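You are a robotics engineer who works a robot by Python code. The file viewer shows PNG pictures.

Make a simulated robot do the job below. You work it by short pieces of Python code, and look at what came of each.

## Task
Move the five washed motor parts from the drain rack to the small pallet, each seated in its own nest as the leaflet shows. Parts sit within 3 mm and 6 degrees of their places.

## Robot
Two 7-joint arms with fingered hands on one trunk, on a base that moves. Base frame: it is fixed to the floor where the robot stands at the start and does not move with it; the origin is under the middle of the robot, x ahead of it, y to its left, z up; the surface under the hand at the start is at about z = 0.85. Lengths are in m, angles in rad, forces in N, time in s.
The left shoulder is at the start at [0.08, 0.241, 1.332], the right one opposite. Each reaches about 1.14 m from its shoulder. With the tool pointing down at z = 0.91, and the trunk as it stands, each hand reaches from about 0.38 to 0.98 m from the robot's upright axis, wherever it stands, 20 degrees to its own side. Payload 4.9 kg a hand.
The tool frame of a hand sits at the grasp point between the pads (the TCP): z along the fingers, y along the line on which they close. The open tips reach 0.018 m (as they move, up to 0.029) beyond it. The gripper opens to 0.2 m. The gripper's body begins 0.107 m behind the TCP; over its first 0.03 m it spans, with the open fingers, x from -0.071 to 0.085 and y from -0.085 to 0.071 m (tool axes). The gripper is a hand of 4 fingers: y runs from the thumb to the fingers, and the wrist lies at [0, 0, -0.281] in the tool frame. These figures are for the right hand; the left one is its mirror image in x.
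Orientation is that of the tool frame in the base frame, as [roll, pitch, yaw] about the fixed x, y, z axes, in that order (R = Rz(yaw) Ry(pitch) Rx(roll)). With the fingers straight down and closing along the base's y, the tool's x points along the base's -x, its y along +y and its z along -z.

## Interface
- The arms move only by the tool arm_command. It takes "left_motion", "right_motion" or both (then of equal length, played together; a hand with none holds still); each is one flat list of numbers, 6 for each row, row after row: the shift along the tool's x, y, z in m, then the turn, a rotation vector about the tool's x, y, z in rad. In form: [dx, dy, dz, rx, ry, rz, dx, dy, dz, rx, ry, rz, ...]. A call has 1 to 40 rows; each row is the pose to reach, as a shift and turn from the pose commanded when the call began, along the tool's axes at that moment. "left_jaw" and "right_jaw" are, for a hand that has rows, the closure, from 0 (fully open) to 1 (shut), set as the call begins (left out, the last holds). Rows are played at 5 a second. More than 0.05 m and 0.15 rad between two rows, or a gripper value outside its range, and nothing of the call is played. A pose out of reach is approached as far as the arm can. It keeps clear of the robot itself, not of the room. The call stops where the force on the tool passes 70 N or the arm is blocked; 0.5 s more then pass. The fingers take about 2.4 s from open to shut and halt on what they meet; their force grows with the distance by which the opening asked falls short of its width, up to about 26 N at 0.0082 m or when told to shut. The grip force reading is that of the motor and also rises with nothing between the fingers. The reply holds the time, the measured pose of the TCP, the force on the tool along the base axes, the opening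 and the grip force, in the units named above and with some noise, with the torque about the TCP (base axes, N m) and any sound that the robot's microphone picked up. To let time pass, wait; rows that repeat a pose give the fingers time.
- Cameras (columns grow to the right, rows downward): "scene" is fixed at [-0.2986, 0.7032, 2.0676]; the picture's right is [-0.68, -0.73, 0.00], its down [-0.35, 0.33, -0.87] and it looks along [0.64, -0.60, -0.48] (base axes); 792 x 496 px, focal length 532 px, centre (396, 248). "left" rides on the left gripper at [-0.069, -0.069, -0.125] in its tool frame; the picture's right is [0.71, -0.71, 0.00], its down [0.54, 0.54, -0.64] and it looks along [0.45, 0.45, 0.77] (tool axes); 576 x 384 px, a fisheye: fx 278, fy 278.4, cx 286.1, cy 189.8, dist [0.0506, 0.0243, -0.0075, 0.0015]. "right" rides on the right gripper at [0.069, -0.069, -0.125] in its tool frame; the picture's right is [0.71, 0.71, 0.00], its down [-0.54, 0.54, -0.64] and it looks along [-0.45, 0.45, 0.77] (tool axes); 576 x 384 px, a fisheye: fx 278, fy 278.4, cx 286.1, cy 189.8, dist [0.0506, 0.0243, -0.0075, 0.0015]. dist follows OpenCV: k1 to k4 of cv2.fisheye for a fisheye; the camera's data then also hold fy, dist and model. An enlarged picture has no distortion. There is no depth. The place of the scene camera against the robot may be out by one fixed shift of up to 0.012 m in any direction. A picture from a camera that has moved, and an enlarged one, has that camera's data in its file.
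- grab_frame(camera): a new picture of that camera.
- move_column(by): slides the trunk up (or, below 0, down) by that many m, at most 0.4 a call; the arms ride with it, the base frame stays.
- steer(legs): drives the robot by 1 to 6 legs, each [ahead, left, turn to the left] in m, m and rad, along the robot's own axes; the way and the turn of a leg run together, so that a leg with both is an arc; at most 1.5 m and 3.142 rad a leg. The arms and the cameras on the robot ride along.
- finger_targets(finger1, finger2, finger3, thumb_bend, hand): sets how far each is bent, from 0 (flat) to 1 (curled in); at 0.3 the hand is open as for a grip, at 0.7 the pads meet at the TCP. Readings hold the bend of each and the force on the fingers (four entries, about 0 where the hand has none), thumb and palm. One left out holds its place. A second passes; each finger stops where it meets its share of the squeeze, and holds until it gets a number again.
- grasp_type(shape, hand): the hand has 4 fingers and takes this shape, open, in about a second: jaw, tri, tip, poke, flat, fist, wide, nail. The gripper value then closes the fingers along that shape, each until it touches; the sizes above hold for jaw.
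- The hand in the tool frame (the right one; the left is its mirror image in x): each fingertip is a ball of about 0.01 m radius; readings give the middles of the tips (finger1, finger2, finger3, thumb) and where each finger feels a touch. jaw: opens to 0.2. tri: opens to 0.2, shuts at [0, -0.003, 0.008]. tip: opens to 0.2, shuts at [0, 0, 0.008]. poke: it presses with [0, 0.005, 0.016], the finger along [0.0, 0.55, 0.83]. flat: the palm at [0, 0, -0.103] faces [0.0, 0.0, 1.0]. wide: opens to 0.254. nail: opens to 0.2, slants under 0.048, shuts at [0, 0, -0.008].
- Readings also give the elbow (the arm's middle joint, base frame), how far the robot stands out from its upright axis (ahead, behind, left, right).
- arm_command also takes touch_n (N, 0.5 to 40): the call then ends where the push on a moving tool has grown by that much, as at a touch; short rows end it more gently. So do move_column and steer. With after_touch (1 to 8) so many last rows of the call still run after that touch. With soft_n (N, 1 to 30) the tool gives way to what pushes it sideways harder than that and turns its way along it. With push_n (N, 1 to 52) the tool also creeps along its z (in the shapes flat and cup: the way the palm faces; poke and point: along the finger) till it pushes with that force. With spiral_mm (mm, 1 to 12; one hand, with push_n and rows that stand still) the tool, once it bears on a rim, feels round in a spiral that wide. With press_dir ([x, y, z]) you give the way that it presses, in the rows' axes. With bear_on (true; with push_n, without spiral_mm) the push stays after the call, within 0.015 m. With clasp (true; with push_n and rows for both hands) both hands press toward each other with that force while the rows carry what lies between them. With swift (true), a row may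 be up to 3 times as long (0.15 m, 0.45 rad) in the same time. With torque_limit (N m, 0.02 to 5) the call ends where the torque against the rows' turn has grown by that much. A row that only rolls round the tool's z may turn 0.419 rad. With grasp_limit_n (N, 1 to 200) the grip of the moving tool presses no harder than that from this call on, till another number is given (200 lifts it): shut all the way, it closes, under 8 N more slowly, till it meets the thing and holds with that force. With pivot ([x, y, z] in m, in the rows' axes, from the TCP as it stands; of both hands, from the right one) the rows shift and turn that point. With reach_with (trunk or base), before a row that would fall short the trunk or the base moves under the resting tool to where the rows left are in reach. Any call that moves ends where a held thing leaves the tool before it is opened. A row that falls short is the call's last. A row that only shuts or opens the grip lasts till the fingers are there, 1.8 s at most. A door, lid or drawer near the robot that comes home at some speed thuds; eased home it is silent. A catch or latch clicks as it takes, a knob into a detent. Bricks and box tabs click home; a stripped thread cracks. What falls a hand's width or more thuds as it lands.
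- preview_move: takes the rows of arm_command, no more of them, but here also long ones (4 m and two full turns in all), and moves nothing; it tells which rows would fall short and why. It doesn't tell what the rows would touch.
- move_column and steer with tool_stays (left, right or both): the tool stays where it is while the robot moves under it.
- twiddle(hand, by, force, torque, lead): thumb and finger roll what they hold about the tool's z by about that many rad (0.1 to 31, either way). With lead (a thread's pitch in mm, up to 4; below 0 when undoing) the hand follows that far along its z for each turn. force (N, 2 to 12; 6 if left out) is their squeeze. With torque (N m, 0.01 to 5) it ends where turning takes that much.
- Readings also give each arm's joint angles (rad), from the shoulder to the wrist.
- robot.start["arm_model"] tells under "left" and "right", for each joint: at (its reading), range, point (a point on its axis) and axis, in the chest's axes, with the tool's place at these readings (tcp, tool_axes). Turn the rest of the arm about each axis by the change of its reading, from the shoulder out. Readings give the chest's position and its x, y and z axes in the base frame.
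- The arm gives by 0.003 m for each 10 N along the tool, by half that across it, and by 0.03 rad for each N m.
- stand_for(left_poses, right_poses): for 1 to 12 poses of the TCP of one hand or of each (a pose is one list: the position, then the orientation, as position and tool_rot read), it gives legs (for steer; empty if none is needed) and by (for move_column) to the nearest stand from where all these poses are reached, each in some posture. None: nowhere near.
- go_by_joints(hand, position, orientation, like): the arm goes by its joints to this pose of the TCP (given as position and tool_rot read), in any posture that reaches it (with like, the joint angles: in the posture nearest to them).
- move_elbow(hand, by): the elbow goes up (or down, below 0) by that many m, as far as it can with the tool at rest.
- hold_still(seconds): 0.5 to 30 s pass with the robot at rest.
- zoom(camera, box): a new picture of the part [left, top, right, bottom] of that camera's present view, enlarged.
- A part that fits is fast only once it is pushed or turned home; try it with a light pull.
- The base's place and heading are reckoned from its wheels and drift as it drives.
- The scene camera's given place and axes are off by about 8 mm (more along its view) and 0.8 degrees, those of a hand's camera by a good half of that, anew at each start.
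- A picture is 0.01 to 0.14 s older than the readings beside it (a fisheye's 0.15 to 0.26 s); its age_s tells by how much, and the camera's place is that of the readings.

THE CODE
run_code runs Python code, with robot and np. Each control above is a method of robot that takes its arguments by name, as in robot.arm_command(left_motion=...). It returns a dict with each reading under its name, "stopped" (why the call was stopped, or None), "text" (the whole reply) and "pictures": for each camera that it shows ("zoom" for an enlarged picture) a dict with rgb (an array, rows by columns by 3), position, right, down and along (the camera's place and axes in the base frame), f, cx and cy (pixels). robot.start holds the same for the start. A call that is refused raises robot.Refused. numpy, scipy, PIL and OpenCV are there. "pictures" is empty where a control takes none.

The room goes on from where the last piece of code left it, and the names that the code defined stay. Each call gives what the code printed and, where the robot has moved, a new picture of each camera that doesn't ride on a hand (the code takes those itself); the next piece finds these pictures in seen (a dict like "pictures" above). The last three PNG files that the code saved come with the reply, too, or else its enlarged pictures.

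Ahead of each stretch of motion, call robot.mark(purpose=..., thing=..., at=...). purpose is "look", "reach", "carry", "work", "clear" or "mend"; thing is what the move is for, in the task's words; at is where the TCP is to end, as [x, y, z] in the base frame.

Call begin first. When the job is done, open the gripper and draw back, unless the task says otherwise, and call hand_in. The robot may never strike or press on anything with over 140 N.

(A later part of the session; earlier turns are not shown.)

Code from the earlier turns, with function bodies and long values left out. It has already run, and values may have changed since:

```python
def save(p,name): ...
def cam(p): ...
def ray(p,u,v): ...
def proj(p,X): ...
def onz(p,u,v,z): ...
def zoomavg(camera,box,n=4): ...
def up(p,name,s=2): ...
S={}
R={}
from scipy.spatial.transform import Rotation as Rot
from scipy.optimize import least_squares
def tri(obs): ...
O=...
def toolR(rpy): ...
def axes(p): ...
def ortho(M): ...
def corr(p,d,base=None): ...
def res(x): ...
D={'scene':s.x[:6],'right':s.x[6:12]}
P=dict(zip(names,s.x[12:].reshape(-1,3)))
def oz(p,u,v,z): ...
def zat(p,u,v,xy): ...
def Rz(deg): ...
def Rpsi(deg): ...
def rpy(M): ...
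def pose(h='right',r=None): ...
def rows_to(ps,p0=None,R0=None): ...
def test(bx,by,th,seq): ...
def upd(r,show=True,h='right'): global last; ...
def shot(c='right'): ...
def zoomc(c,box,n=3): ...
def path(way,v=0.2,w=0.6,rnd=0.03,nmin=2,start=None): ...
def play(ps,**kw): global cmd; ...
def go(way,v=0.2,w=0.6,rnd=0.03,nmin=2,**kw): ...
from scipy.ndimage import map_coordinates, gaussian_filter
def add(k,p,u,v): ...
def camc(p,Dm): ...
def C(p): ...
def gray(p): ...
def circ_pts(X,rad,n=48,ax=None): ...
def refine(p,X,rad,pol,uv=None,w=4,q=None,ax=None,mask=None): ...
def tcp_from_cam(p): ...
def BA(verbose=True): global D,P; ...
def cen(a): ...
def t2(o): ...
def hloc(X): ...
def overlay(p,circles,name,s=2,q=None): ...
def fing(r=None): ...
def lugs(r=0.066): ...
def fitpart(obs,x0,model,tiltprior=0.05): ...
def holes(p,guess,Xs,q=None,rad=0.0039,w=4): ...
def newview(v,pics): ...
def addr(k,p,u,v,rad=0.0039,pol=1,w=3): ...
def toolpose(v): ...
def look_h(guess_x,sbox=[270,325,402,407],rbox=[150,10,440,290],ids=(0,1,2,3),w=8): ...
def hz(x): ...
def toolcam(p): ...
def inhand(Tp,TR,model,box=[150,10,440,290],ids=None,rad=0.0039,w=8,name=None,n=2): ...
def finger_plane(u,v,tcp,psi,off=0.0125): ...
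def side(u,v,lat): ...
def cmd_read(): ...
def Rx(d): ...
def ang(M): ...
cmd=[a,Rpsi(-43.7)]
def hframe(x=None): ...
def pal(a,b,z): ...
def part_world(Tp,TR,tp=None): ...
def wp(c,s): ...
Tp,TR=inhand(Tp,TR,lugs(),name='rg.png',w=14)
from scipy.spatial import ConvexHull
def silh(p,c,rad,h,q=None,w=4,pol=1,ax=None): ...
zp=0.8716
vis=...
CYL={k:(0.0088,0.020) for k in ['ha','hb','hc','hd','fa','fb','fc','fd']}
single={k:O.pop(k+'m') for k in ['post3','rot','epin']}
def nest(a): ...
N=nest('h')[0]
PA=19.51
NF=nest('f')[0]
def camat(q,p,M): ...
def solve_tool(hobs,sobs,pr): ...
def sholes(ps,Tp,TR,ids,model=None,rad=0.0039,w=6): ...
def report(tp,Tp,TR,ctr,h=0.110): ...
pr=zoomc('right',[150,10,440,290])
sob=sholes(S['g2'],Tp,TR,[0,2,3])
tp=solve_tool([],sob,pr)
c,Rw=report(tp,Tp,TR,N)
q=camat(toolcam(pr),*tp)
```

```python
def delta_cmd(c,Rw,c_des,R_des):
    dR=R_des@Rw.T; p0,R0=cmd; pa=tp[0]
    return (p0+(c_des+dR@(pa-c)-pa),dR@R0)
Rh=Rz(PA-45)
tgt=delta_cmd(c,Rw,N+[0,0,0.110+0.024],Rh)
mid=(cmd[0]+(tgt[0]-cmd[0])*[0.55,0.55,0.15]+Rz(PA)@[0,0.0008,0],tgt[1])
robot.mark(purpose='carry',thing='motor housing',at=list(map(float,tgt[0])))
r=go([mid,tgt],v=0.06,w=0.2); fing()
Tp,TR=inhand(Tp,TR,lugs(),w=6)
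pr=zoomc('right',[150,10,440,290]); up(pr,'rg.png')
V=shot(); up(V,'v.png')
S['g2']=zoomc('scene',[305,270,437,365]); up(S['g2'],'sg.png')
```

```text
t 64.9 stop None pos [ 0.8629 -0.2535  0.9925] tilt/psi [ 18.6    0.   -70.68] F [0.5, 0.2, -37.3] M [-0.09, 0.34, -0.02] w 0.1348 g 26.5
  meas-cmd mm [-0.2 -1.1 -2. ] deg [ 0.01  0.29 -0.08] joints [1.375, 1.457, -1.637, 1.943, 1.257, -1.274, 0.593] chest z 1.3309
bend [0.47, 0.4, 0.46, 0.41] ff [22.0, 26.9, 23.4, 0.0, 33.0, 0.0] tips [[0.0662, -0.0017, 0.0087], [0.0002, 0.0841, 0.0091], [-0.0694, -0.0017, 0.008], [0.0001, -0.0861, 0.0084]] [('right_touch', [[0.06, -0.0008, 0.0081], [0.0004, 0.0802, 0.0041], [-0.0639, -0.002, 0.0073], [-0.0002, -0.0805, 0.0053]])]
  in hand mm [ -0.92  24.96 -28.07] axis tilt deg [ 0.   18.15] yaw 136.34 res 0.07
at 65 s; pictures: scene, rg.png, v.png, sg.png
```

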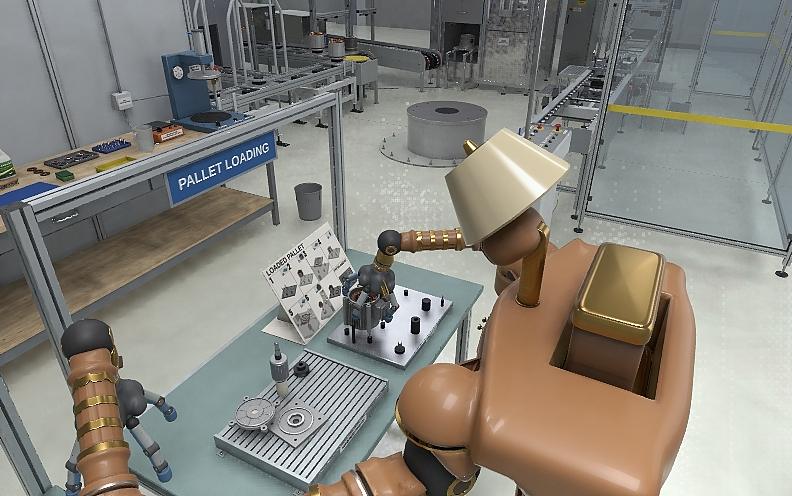

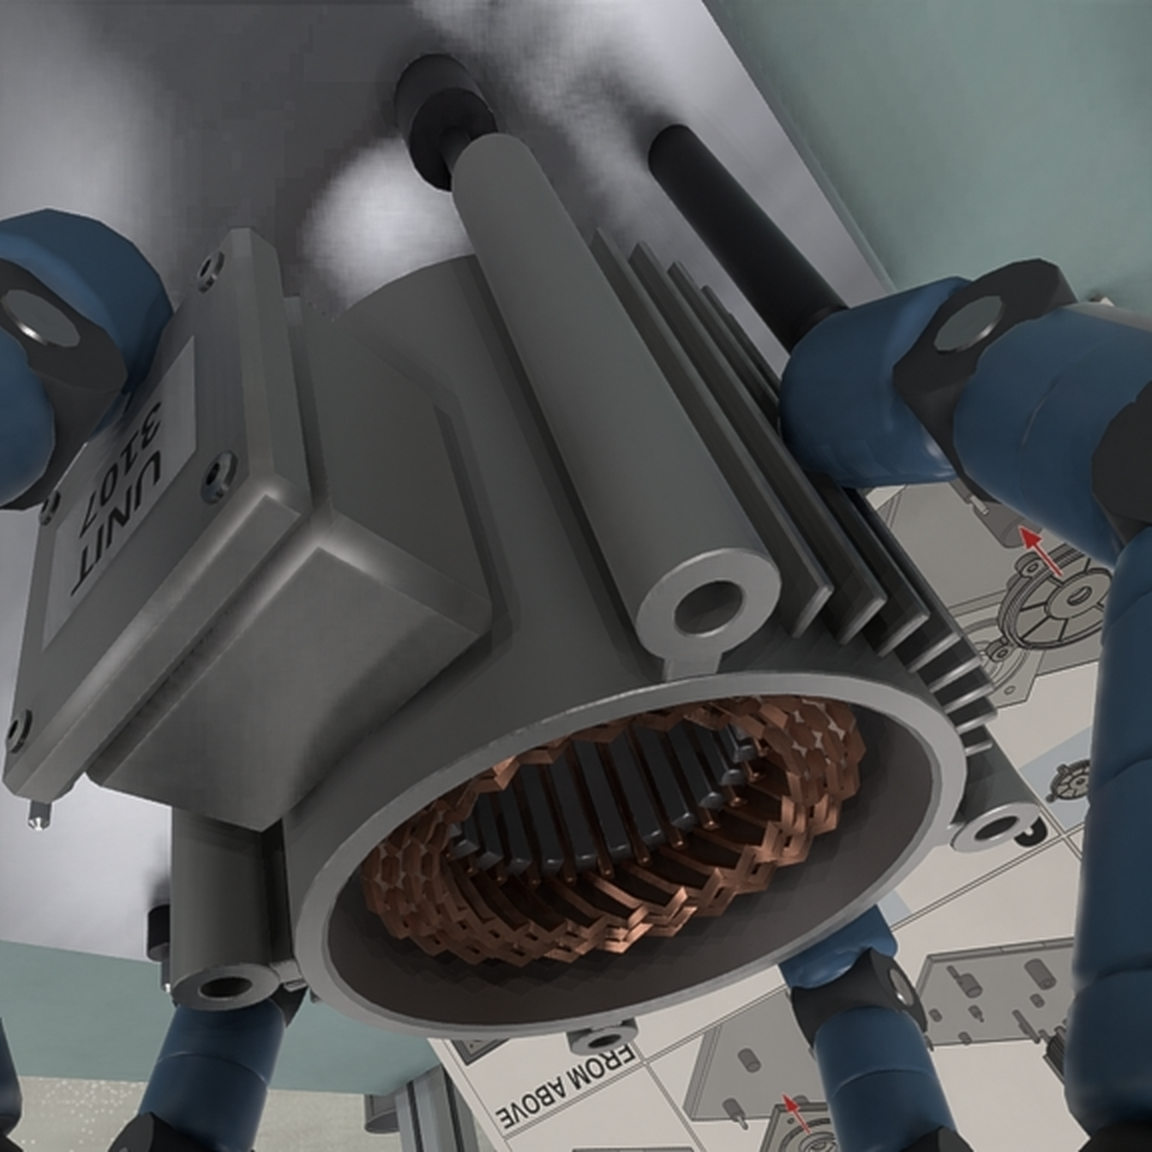

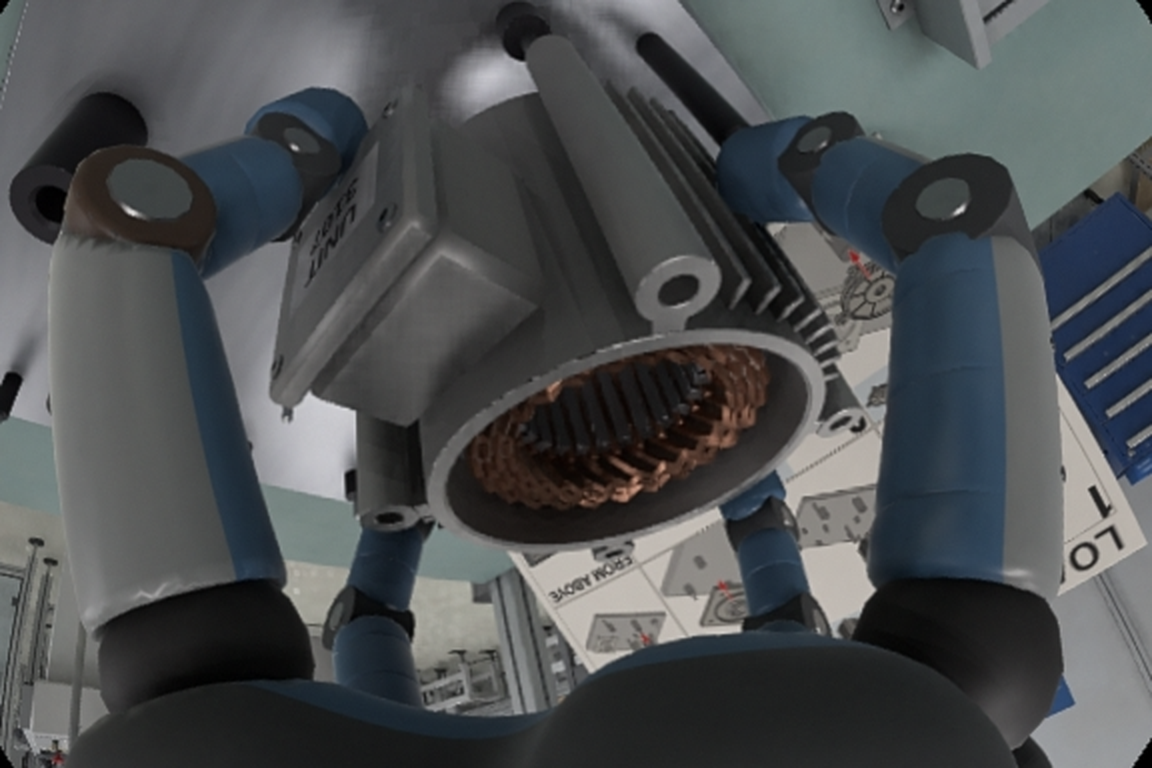

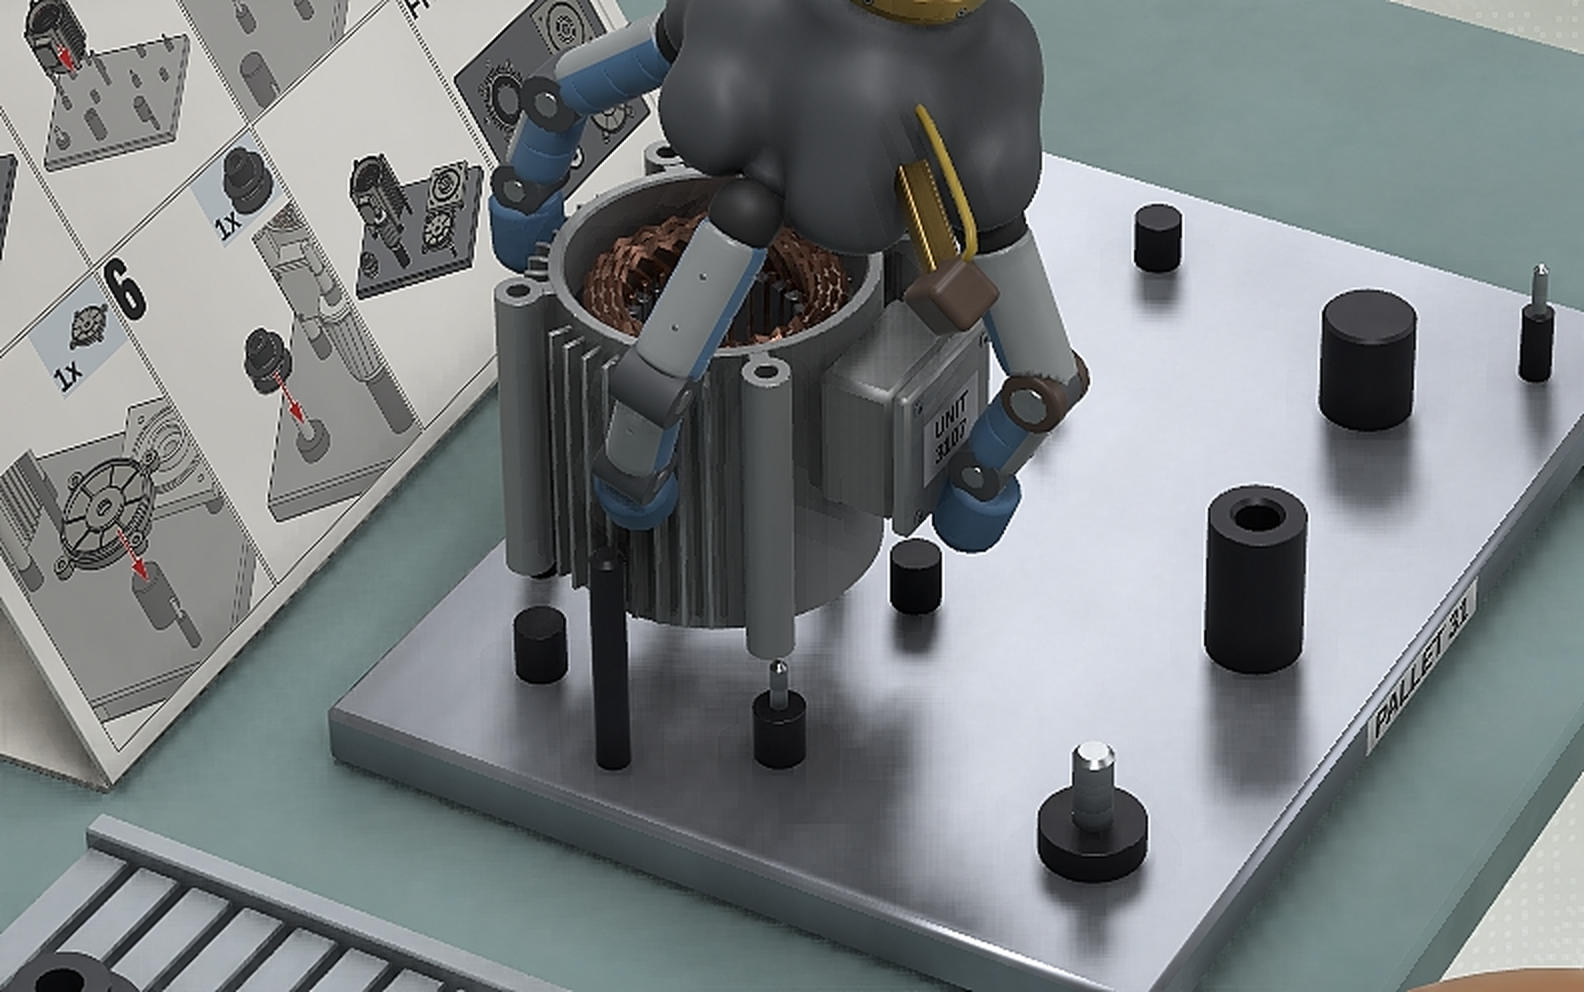

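```python
sob=sholes(S['g2'],Tp,TR,[2,3],w=5)
tp=solve_tool([],sob,pr); report(tp,Tp,TR,N)
q=camat(toolcam(pr),*tp)
uv,dl,stt,e=silh(pr,P['ham'],*CYL['ha'],q=q,w=6); print(uv,proj(q,P['ham'])*2,dl,stt,e)
fatip=np.r_[P['fam'][:2],0.9092]; print(proj(q,fatip)*2)
uv1,rr,e=refine(pr,np.r_[P['post1m'][:2],0.8717],0.0059,1,q=q,w=6,mask=None); print(uv1,proj(q,np.r_[P['post1m'][:2],0.8717])*2,rr,e)
tp=solve_tool([(pr,P['ham'],uv),(pr,fatip,np.array([37.9,827.]))],sob,pr); c,Rw=report(tp,Tp,TR,N)
q=camat(toolcam(pr),*tp); X=c+lugs()@Rw.T
cs=[(a,0.0039,Rw) for a in X]+[(a-0.11*Rw[:,2],0.0085,Rw) for a in X]+[(np.r_[P[k+'m'][:2],z],CYL[k][0]) for k in ['ha','hd','post1'] for z in (0.8717,0.8915)]
overlay(pr,cs,'rg.png',q=q); overlay(S['g2'],cs,'sg.png')
```

```text
tool fit: shift mm [ 0.2 -0.8 -1.8] rot deg [0.06 0.11 0.08] sd [0.72 0.57 0.66] [0.09 0.12 0.1 ] res [-0.1 -0.1 -0.   0. ]
  bottom (a,b,z) mm [ 1.11  2.33 26.47] lean deg [-0.24  0.1 ] yaw -45.08
[445.0386 123.1593] [[446.1837 117.1204]] -0.0003687793083010467 -0.35964073974559035 0.21319819160024112
[[ 36.843  825.2116]]
[673.1559 154.9248] [[674.1785 148.4391]] 0.0060056195448769355 0.24669716270983633
  tool fit: shift mm [-0.6 -0.2 -1.3] rot deg [0.1  0.18 0.06] sd [0.31 0.26 0.36] [0.07 0.09 0.08] res [-0.1 -0.4  0.  -0.4  0.   0.  -0.   0.3]
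  bottom (a,b,z) mm [ 0.49  3.22 27.  ] lean deg [-0.19  0.03] yaw -45.1
at 65 s; pictures: rg.png, sg.png
```

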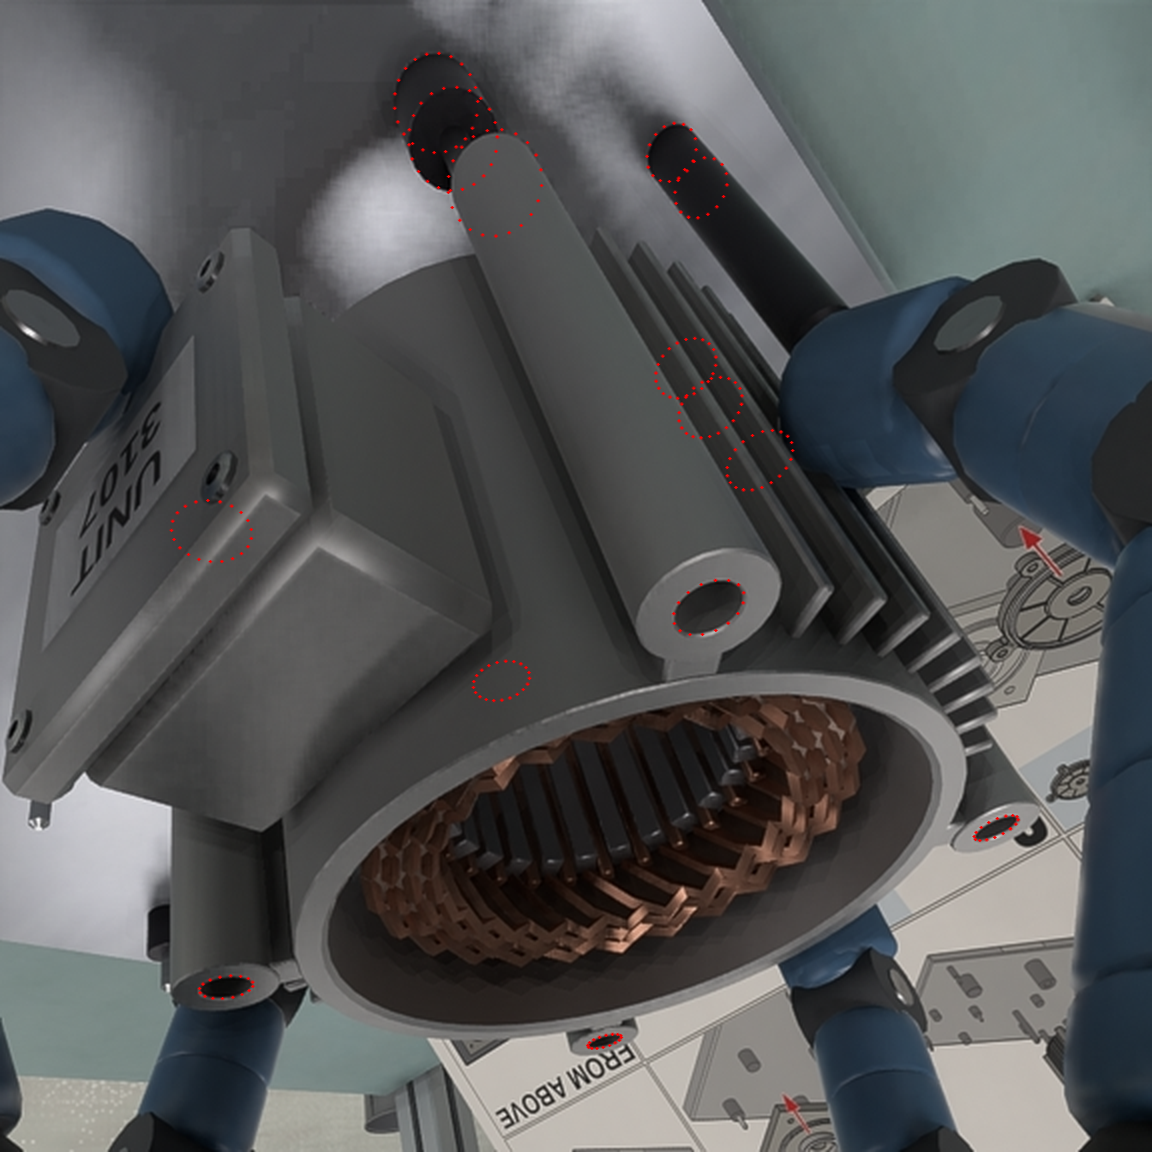

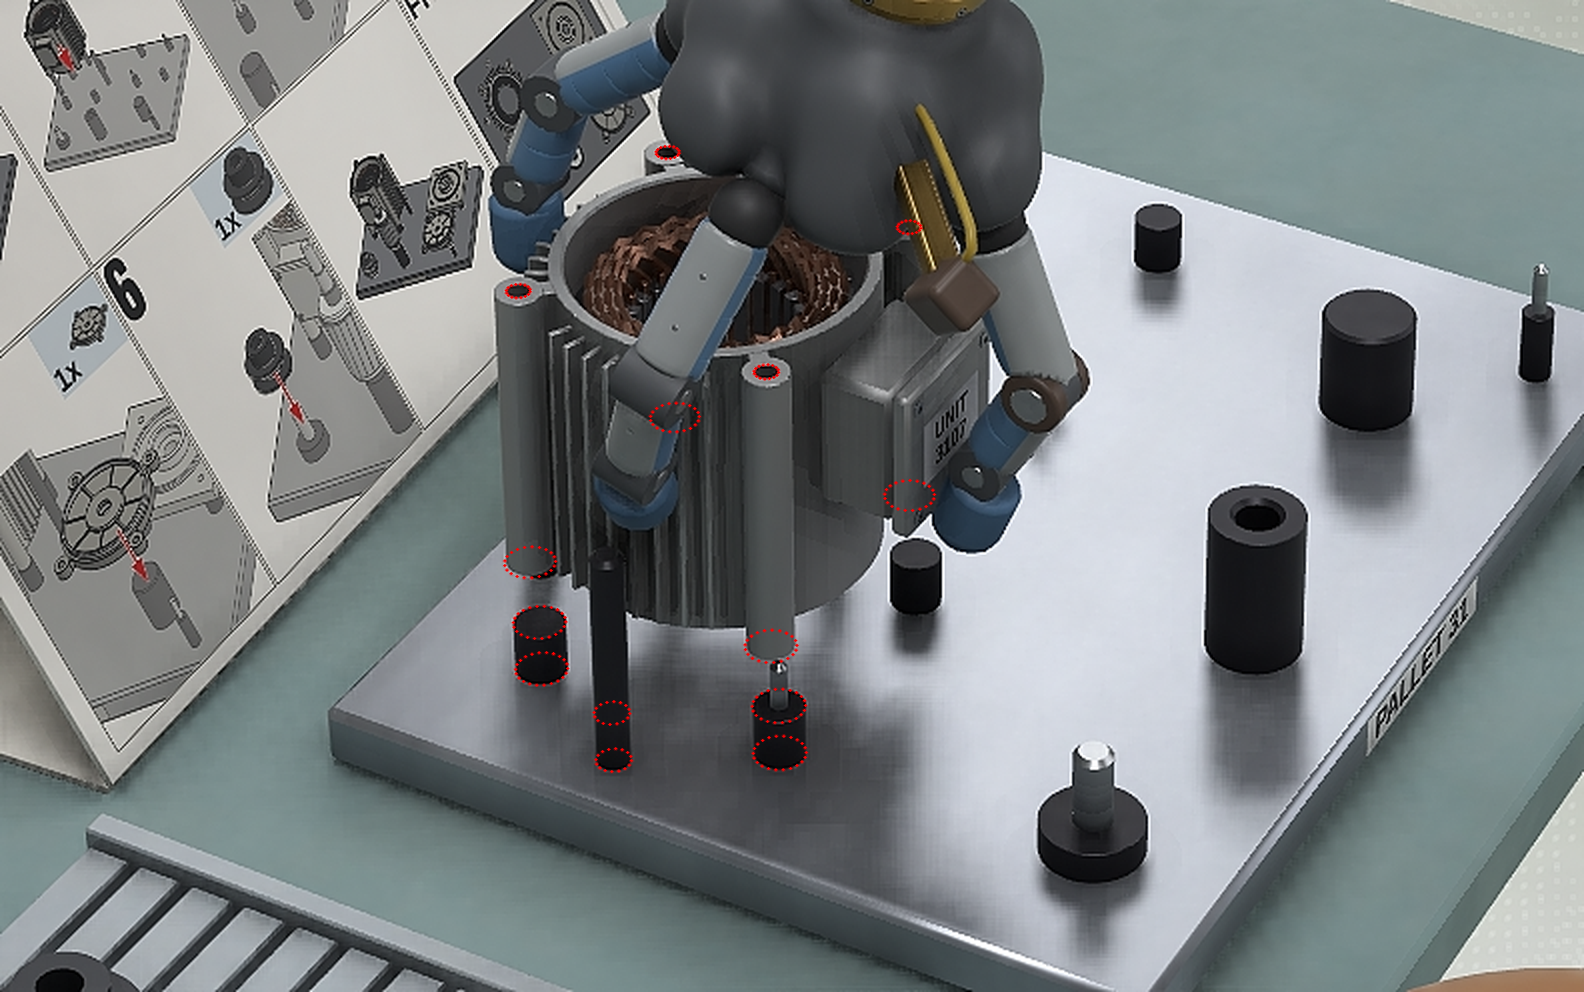

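```python
def measure_h():
    global Tp,TR,pr,tp,c,Rw
    Tp,TR=inhand(Tp,TR,lugs(),w=6)
    pr=zoomc('right',[150,10,440,290]); S['g2']=zoomc('scene',[305,270,437,365])
    sob=sholes(S['g2'],Tp,TR,[2,3],w=6); tp=solve_tool([],sob,pr)
    for it in range(2):
        q=camat(toolcam(pr),*tp); X1=np.r_[P['post1m'][:2],0.8717]
        uv,dl,stt,e=silh(pr,P['ham'],*CYL['ha'],q=q,w=6); uv1,rr,e1=refine(pr,X1,0.0059,1,q=q,w=6)
        tp=solve_tool([(pr,P['ham'],uv),(pr,X1,uv1)],sob,pr)
    c,Rw=report(tp,Tp,TR,N); q=camat(toolcam(pr),*tp); X=c+lugs()@Rw.T
    cs=[(a,0.0039,Rw) for a in X[2:]]+[(a-0.11*Rw[:,2],0.0085,Rw) for a in X[2:]]+[(np.r_[P[k+'m'][:2],z],CYL[k][0]) for k in ['ha','post1'] for z in (0.8717,)]
    overlay(pr,cs,'rg.png',q=q); up(S['g2'],'sg.png')
tgt=delta_cmd(c,Rw,N+[0,0,0.110+0.020],Rh)
robot.mark(purpose='carry',thing='motor housing',at=list(map(float,tgt[0]-[0,0,0.02])))
p0=cmd[0]; d=tgt[0]-p0
r=play([(p0+d*[s,s,z],tgt[1]) for s,z in [(0.3,0.1),(0.7,0.3),(1,0.6),(1,0.85),(1,1)]]); fing()
measure_h()
```

```text
t 66.2 stop None pos [ 0.8638 -0.2557  0.9863] tilt/psi [ 18.48  -0.06 -70.68] F [0.6, -0.1, -37.4] M [-0.07, 0.37, -0.03] w 0.1348 g 25.7
  meas-cmd mm [-0.2 -0.1 -1.2] deg [-0.05  0.19 -0.18] joints [1.377, 1.449, -1.644, 1.936, 1.25, -1.269, 0.585] chest z 1.331
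bend [0.47, 0.4, 0.46, 0.41] ff [21.9, 26.8, 23.4, 0.1, 33.0, 0.0] tips [[0.0662, -0.0017, 0.0087], [0.0002, 0.0841, 0.0091], [-0.0694, -0.0017, 0.008], [0.0001, -0.0861, 0.0084]] [('right_touch', [[0.0598, -0.0015, 0.0074], [0.0002, 0.0804, 0.0036], [-0.0629, -0.002, 0.0082], [-0.0006, -0.0803, 0.0049]])]
  in hand mm [ -0.92  24.99 -28.03] axis tilt deg [ 0.   18.14] yaw 136.33 res 0.08
  tool fit: shift mm [-0.1 -0.4 -1.2] rot deg [0.03 0.17 0.14] sd [0.69 0.54 0.62] [0.09 0.13 0.11] res [-0.2  0.4  0.  -0.5]
  tool fit: shift mm [-0.6  0.1 -0.8] rot deg [0.06 0.18 0.15] sd [0.28 0.21 0.37] [0.08 0.1  0.11] res [ 0.7  0.2 -0.2 -0.6 -0.3  0.5 -0.2 -0.4]
  tool fit: shift mm [-0.6  0.1 -0.8] rot deg [0.06 0.18 0.15] sd [0.29 0.21 0.37] [0.08 0.1  0.11] res [ 0.8  0.3 -0.2 -0.7 -0.3  0.5 -0.2 -0.4]
  bottom (a,b,z) mm [-0.19  0.19 20.04] lean deg [-0.1   0.11] yaw -45.07
at 66 s; pictures: scene, rg.png, sg.png
```

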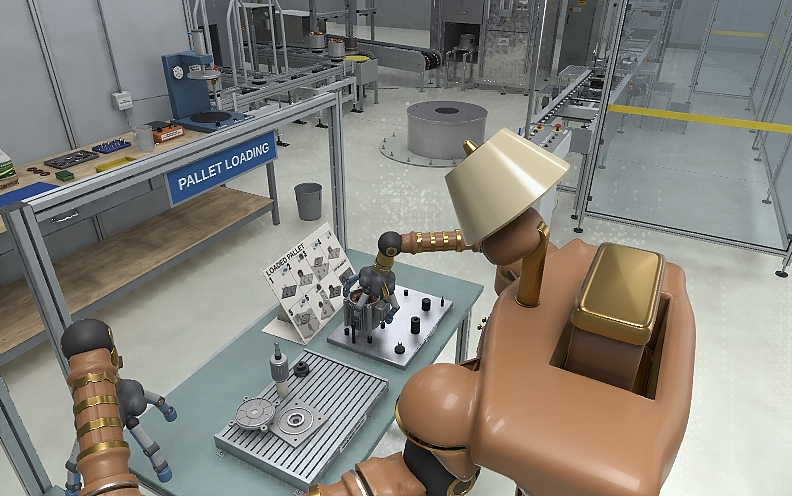

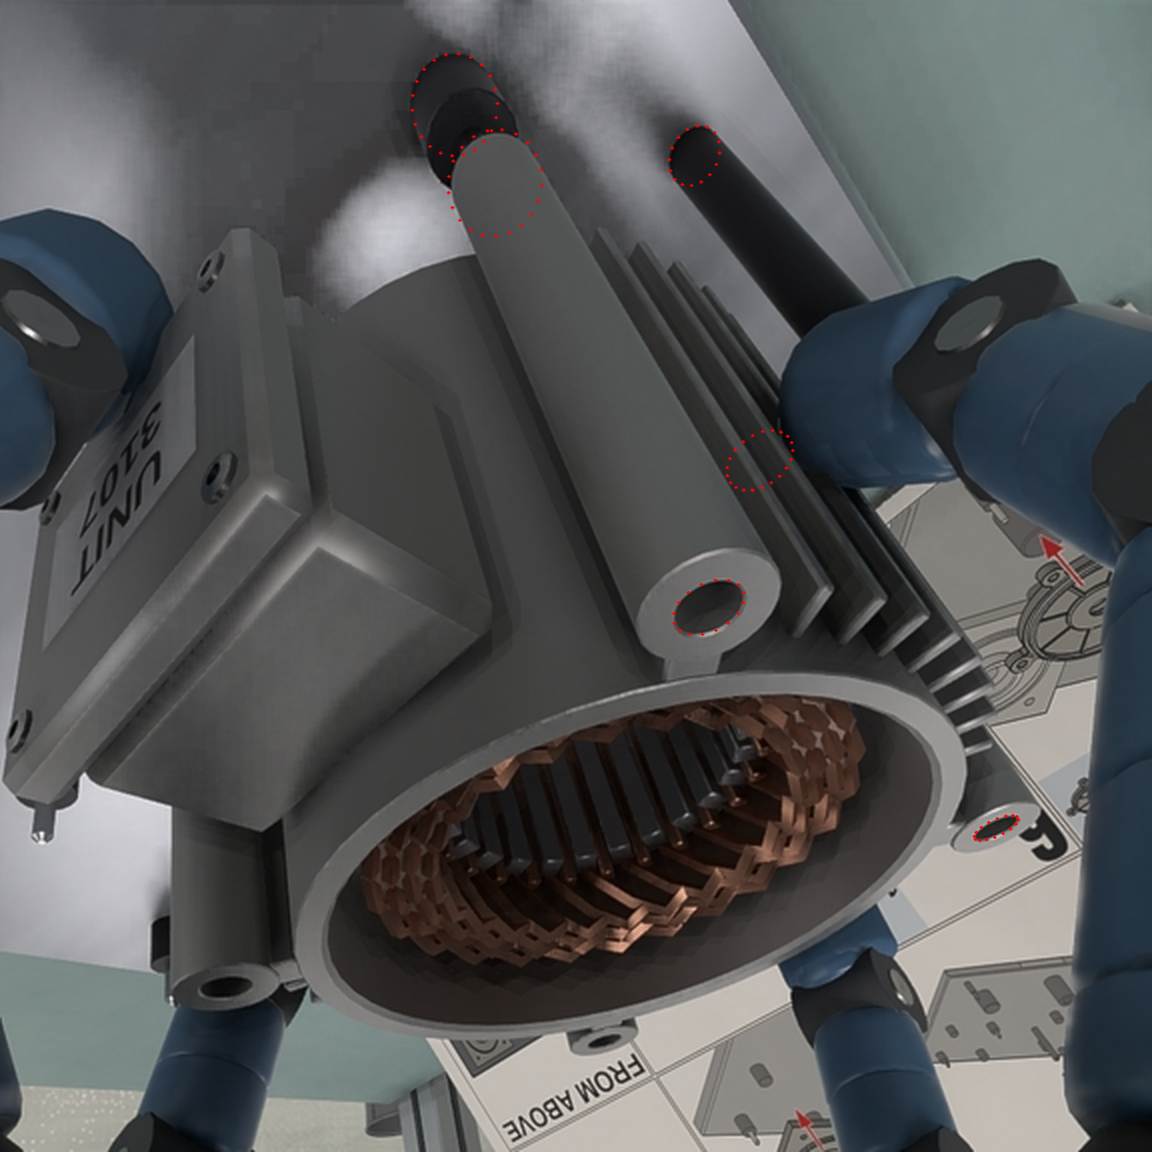

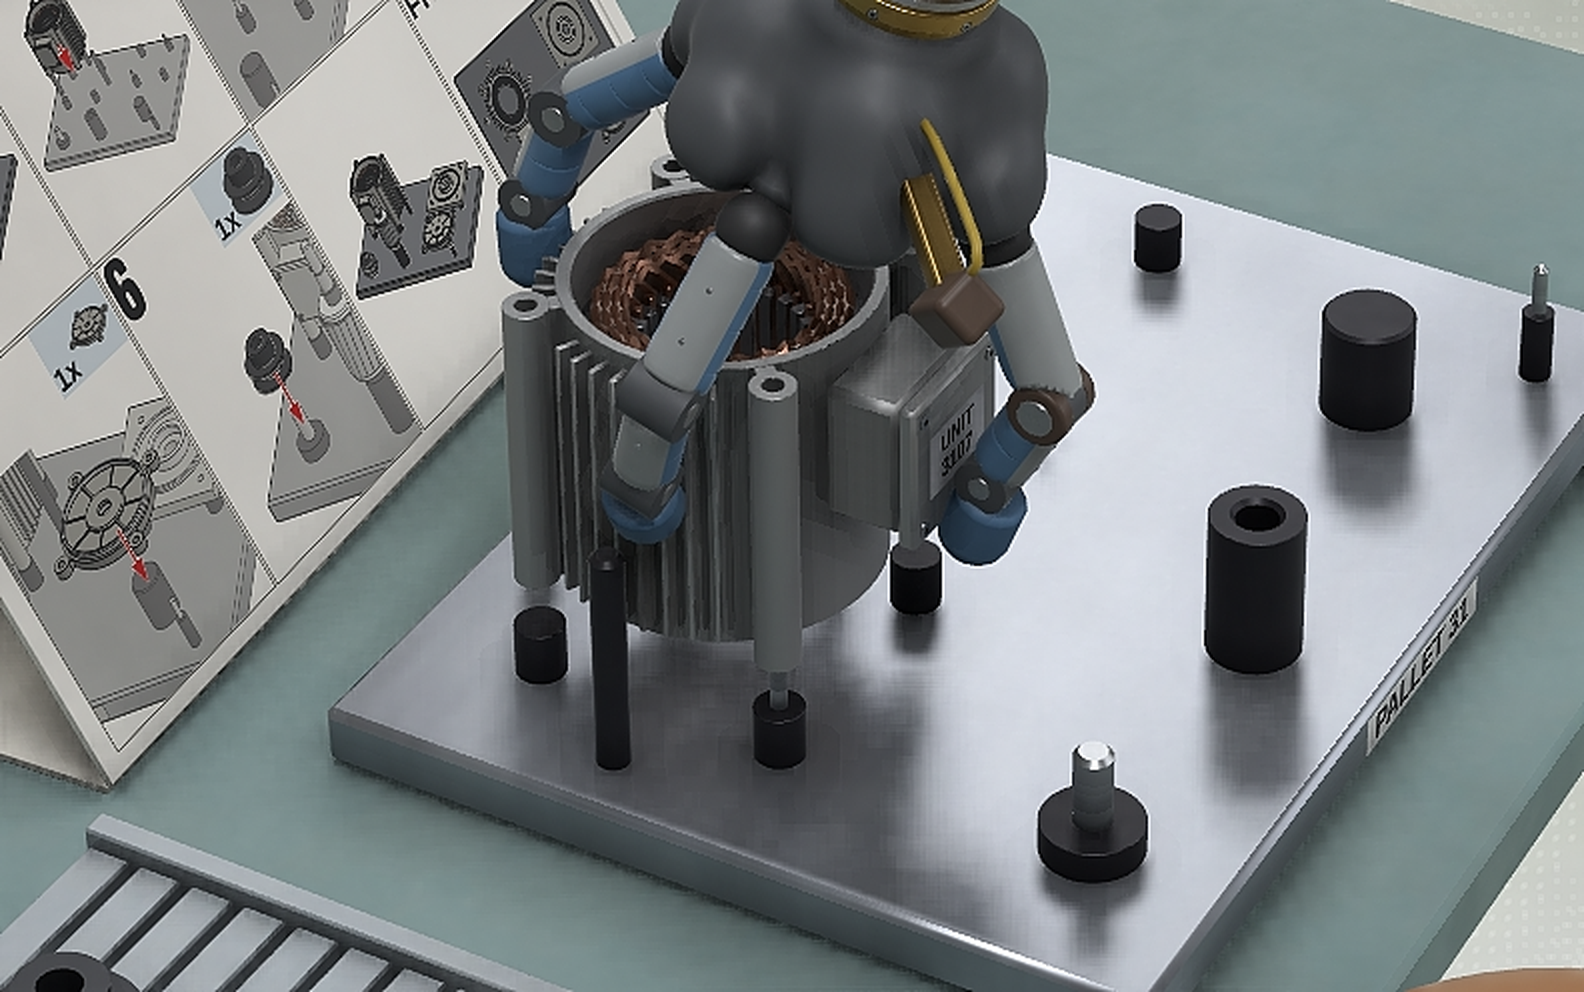

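```python
p0,R0=cmd
r=play([(p0-[0,0,z],R0) for z in np.r_[0.002,np.arange(0.005,0.0335,0.003)]],touch_n=30); fing()
a,b=cmd_read(); print(a,ang(b),cmd[0],ang(cmd[1]))
measure_h()
```

```text
t 69.2 stop stopped in row 11 (right hand): the force on the tool changed by as much as was asked; the commanded pose now lies on the row's line, as far along as the tool got pos [ 0.8616 -0.2564  0.9673] tilt/psi [ 18.43   0.   -70.74] F [0.5, 0.0, -28.9] M [-0.09, 0.38, 0.04] w 0.1347 g 26.2
STOPPED; cmd not updated
  meas-cmd mm [ -2.4  -0.8 -20.2] deg [-0.01  0.26 -0.24] joints [1.379, 1.419, -1.66, 1.927, 1.218, -1.265, 0.579] chest z 1.3281
bend [0.47, 0.4, 0.46, 0.42] ff [22.8, 26.4, 23.8, 0.0, 32.0, 0.0] tips [[0.0666, -0.0008, 0.0077], [0.0006, 0.0848, 0.0085], [-0.0694, -0.0017, 0.008], [0.0007, -0.0852, 0.0079]] [('right_touch', [[0.0596, -0.0012, 0.0076], [-0.0004, 0.08, 0.0038], [-0.0628, -0.0007, 0.0084], [-0.0008, -0.0791, 0.0051]])]
[ 0.8633 -0.2562  0.9638] [  18.61 -161.43  -70.61] [ 0.864  -0.2556  0.9875] [  18.68 -160.72  -70.49]
  in hand mm [ -0.95  25.7  -28.3 ] axis tilt deg [ 0.01 18.13] yaw 136.37 res 0.12
  tool fit: shift mm [-0.4  0.1 -1. ] rot deg [0.03 0.14 0.04] sd [0.63 0.5  0.59] [0.09 0.13 0.08] res [-0.1  0.   0.  -0.3]
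  tool fit: shift mm [-0.7  0.3 -0.8] rot deg [0.03 0.18 0.04] sd [0.26 0.19 0.34] [0.08 0.1  0.08] res [ 0.1 -0.1 -0.3 -0.3  0.   0.1  0.1 -0.1]
  tool fit: shift mm [-0.7  0.3 -0.8] rot deg [0.03 0.19 0.04] sd [0.26 0.19 0.34] [0.08 0.1  0.08] res [-0.  -0.3 -0.3 -0.1  0.1  0.1  0.2 -0. ]
  bottom (a,b,z) mm [-0.3   0.09  0.31] lean deg [-0.03  0.08] yaw -45.13
at 69 s; pictures: scene, rg.png, sg.png
```

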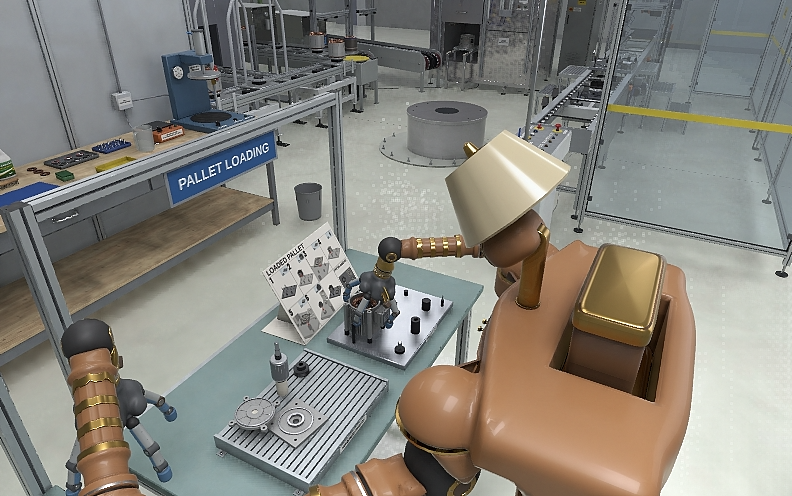

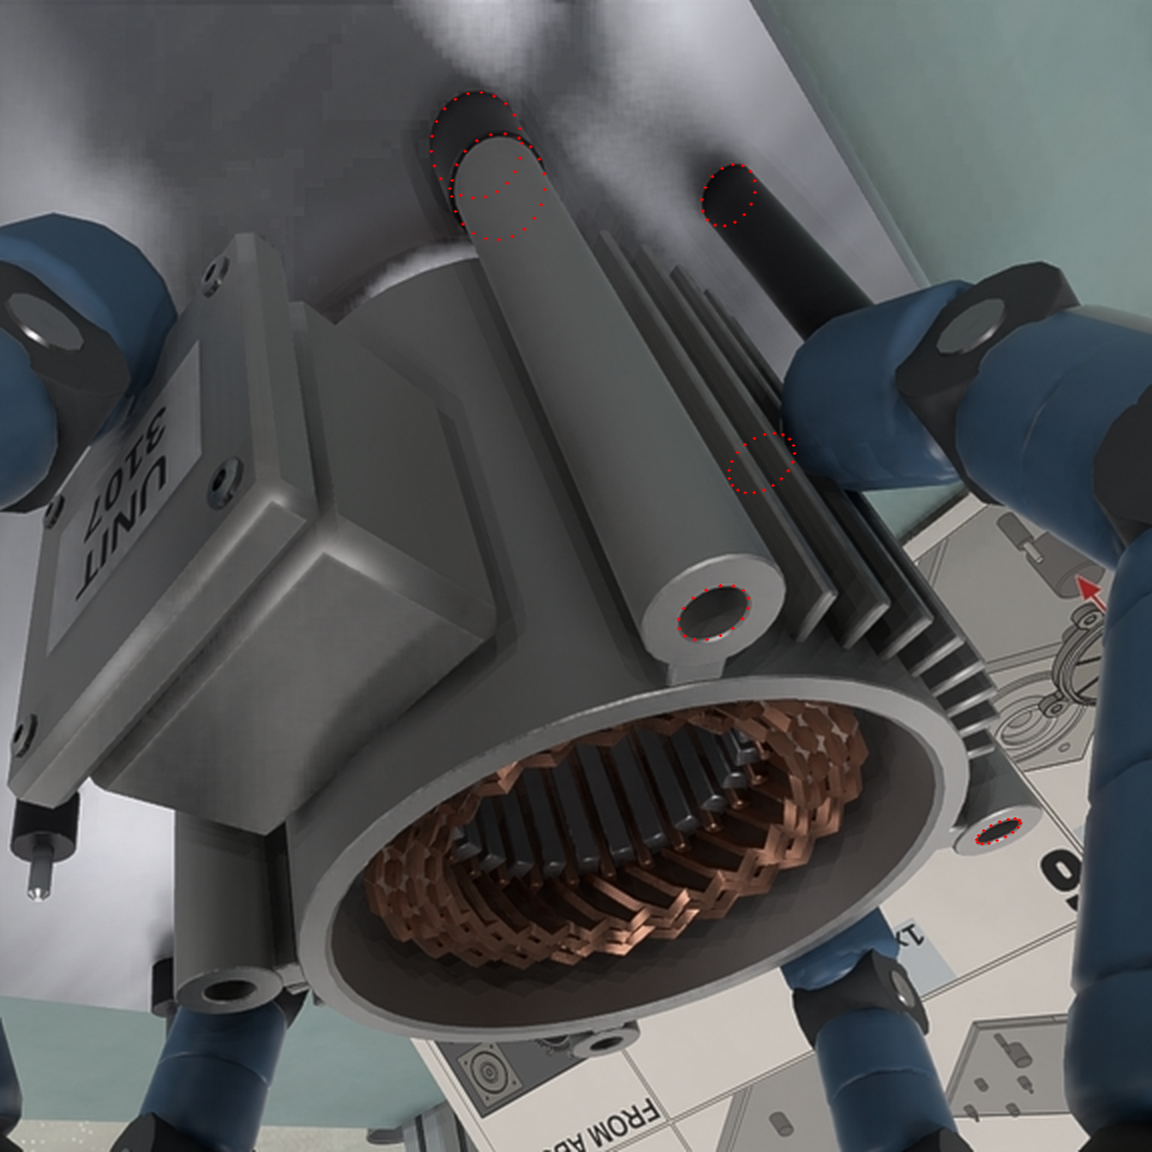

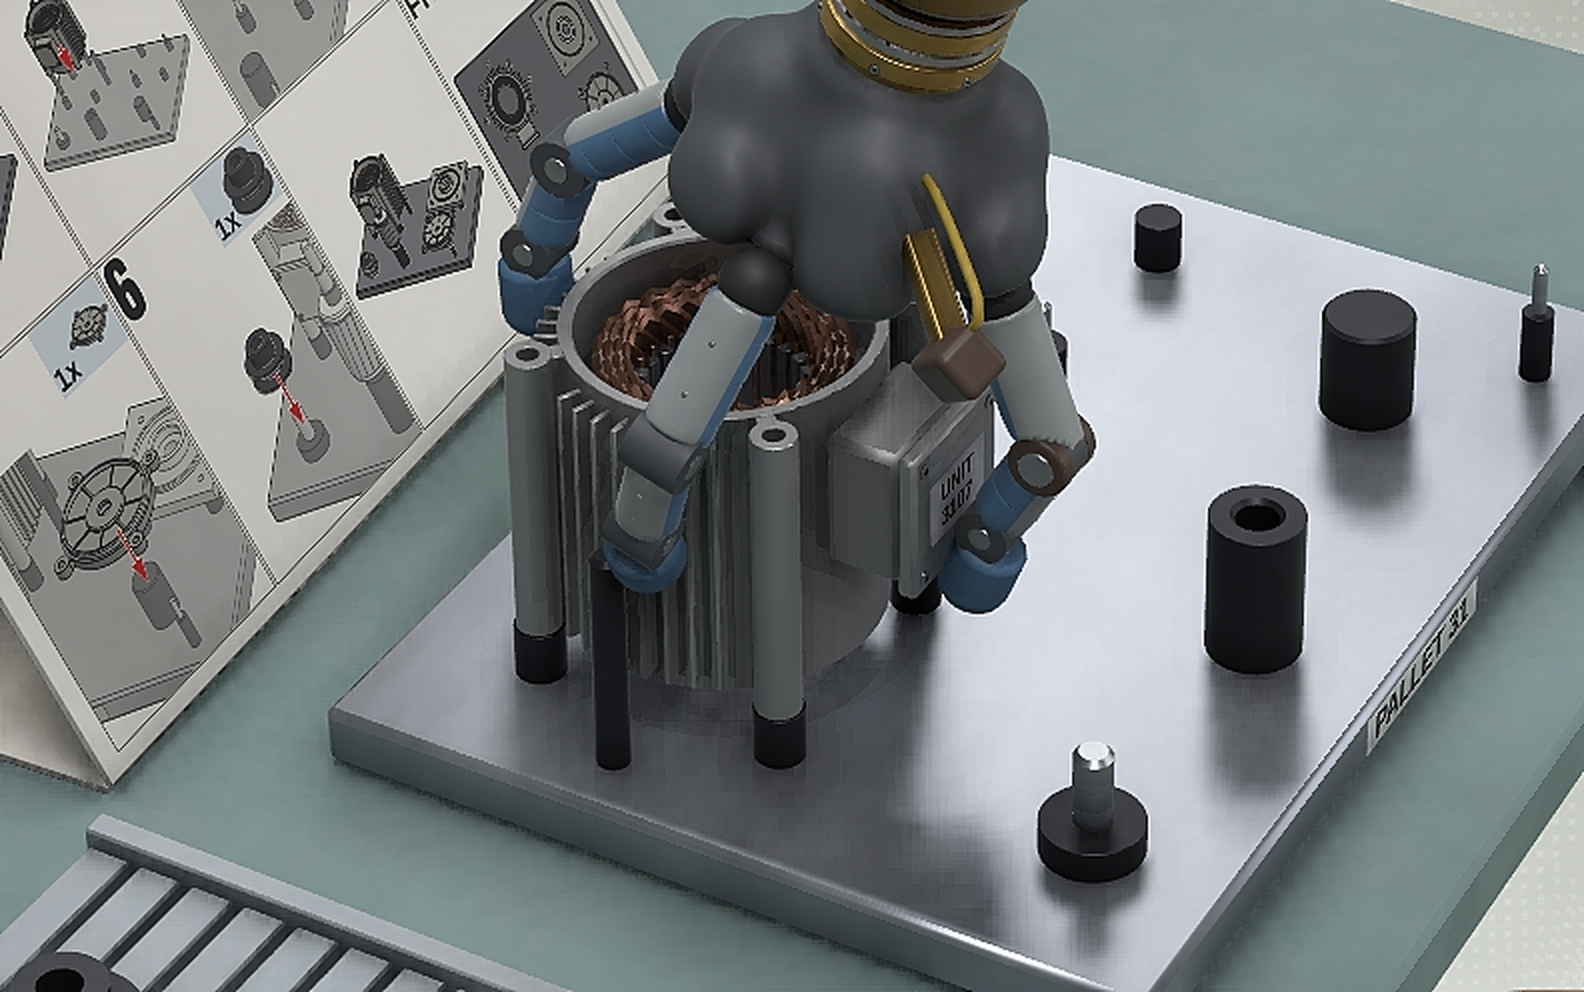

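```python
cmd=[a,cmd[1]]
robot.mark(purpose='clear',thing='motor housing',at=[0.862,-0.256,0.97])
p0,R0=cmd
r=play([(p0-[0,0,z],R0) for z in (0.003,0.0065)]); fing()
p0,R0=cmd
r=play([(p0+[0,0,z],R0) for z in (0,0,0.002,0.005)],right_jaw=0.05); fing()
S['g2']=zoomc('scene',[305,270,437,365]); up(S['g2'],'sg.png')
```

```text
t 69.8 stop None pos [ 0.8614 -0.2564  0.9669] tilt/psi [ 18.6    0.06 -70.68] F [-0.2, -3.4, -14.6] M [-0.15, 0.56, 0.07] w 0.1347 g 26.5
  meas-cmd mm [-1.9 -0.2  9.6] deg [ 0.1   0.12 -0.18] joints [1.377, 1.415, -1.66, 1.923, 1.215, -1.264, 0.578] chest z 1.328
bend [0.47, 0.4, 0.46, 0.42] ff [22.7, 26.7, 24.6, 0.0, 29.8, 0.1] tips [[0.0666, -0.0008, 0.0077], [0.0006, 0.0848, 0.0085], [-0.0694, -0.0017, 0.008], [0.0007, -0.0852, 0.0079]] [('right_touch', [[0.0604, -0.0011, 0.008], [-0.0001, 0.0807, 0.0041], [-0.0635, -0.0005, 0.009], [0.0004, -0.0792, 0.0054]])]
t 74.4 stop None pos [ 0.8631 -0.2566  0.9619] tilt/psi [ 18.37   0.11 -70.62] F [0.3, -0.5, 0.5] M [0.0, 0.0, 0.01] w 0.1912 g 0.1
  meas-cmd mm [-0.2 -0.4 -0.4] deg [ 0.07  0.36 -0.12] joints [1.375, 1.401, -1.66, 1.913, 1.21, -1.267, 0.567] chest z 1.3301
bend [0.32, 0.32, 0.32, 0.32] ff [0.0, 0.1, 0.1, 0.0, 0.0, 0.1] tips [[0.1053, -0.0003, 0.0078], [-0.0005, 0.105, 0.0075], [-0.1052, 0.0001, 0.0078], [0.0001, -0.1055, 0.0089]] []
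at 74 s; pictures: scene, sg.png
```

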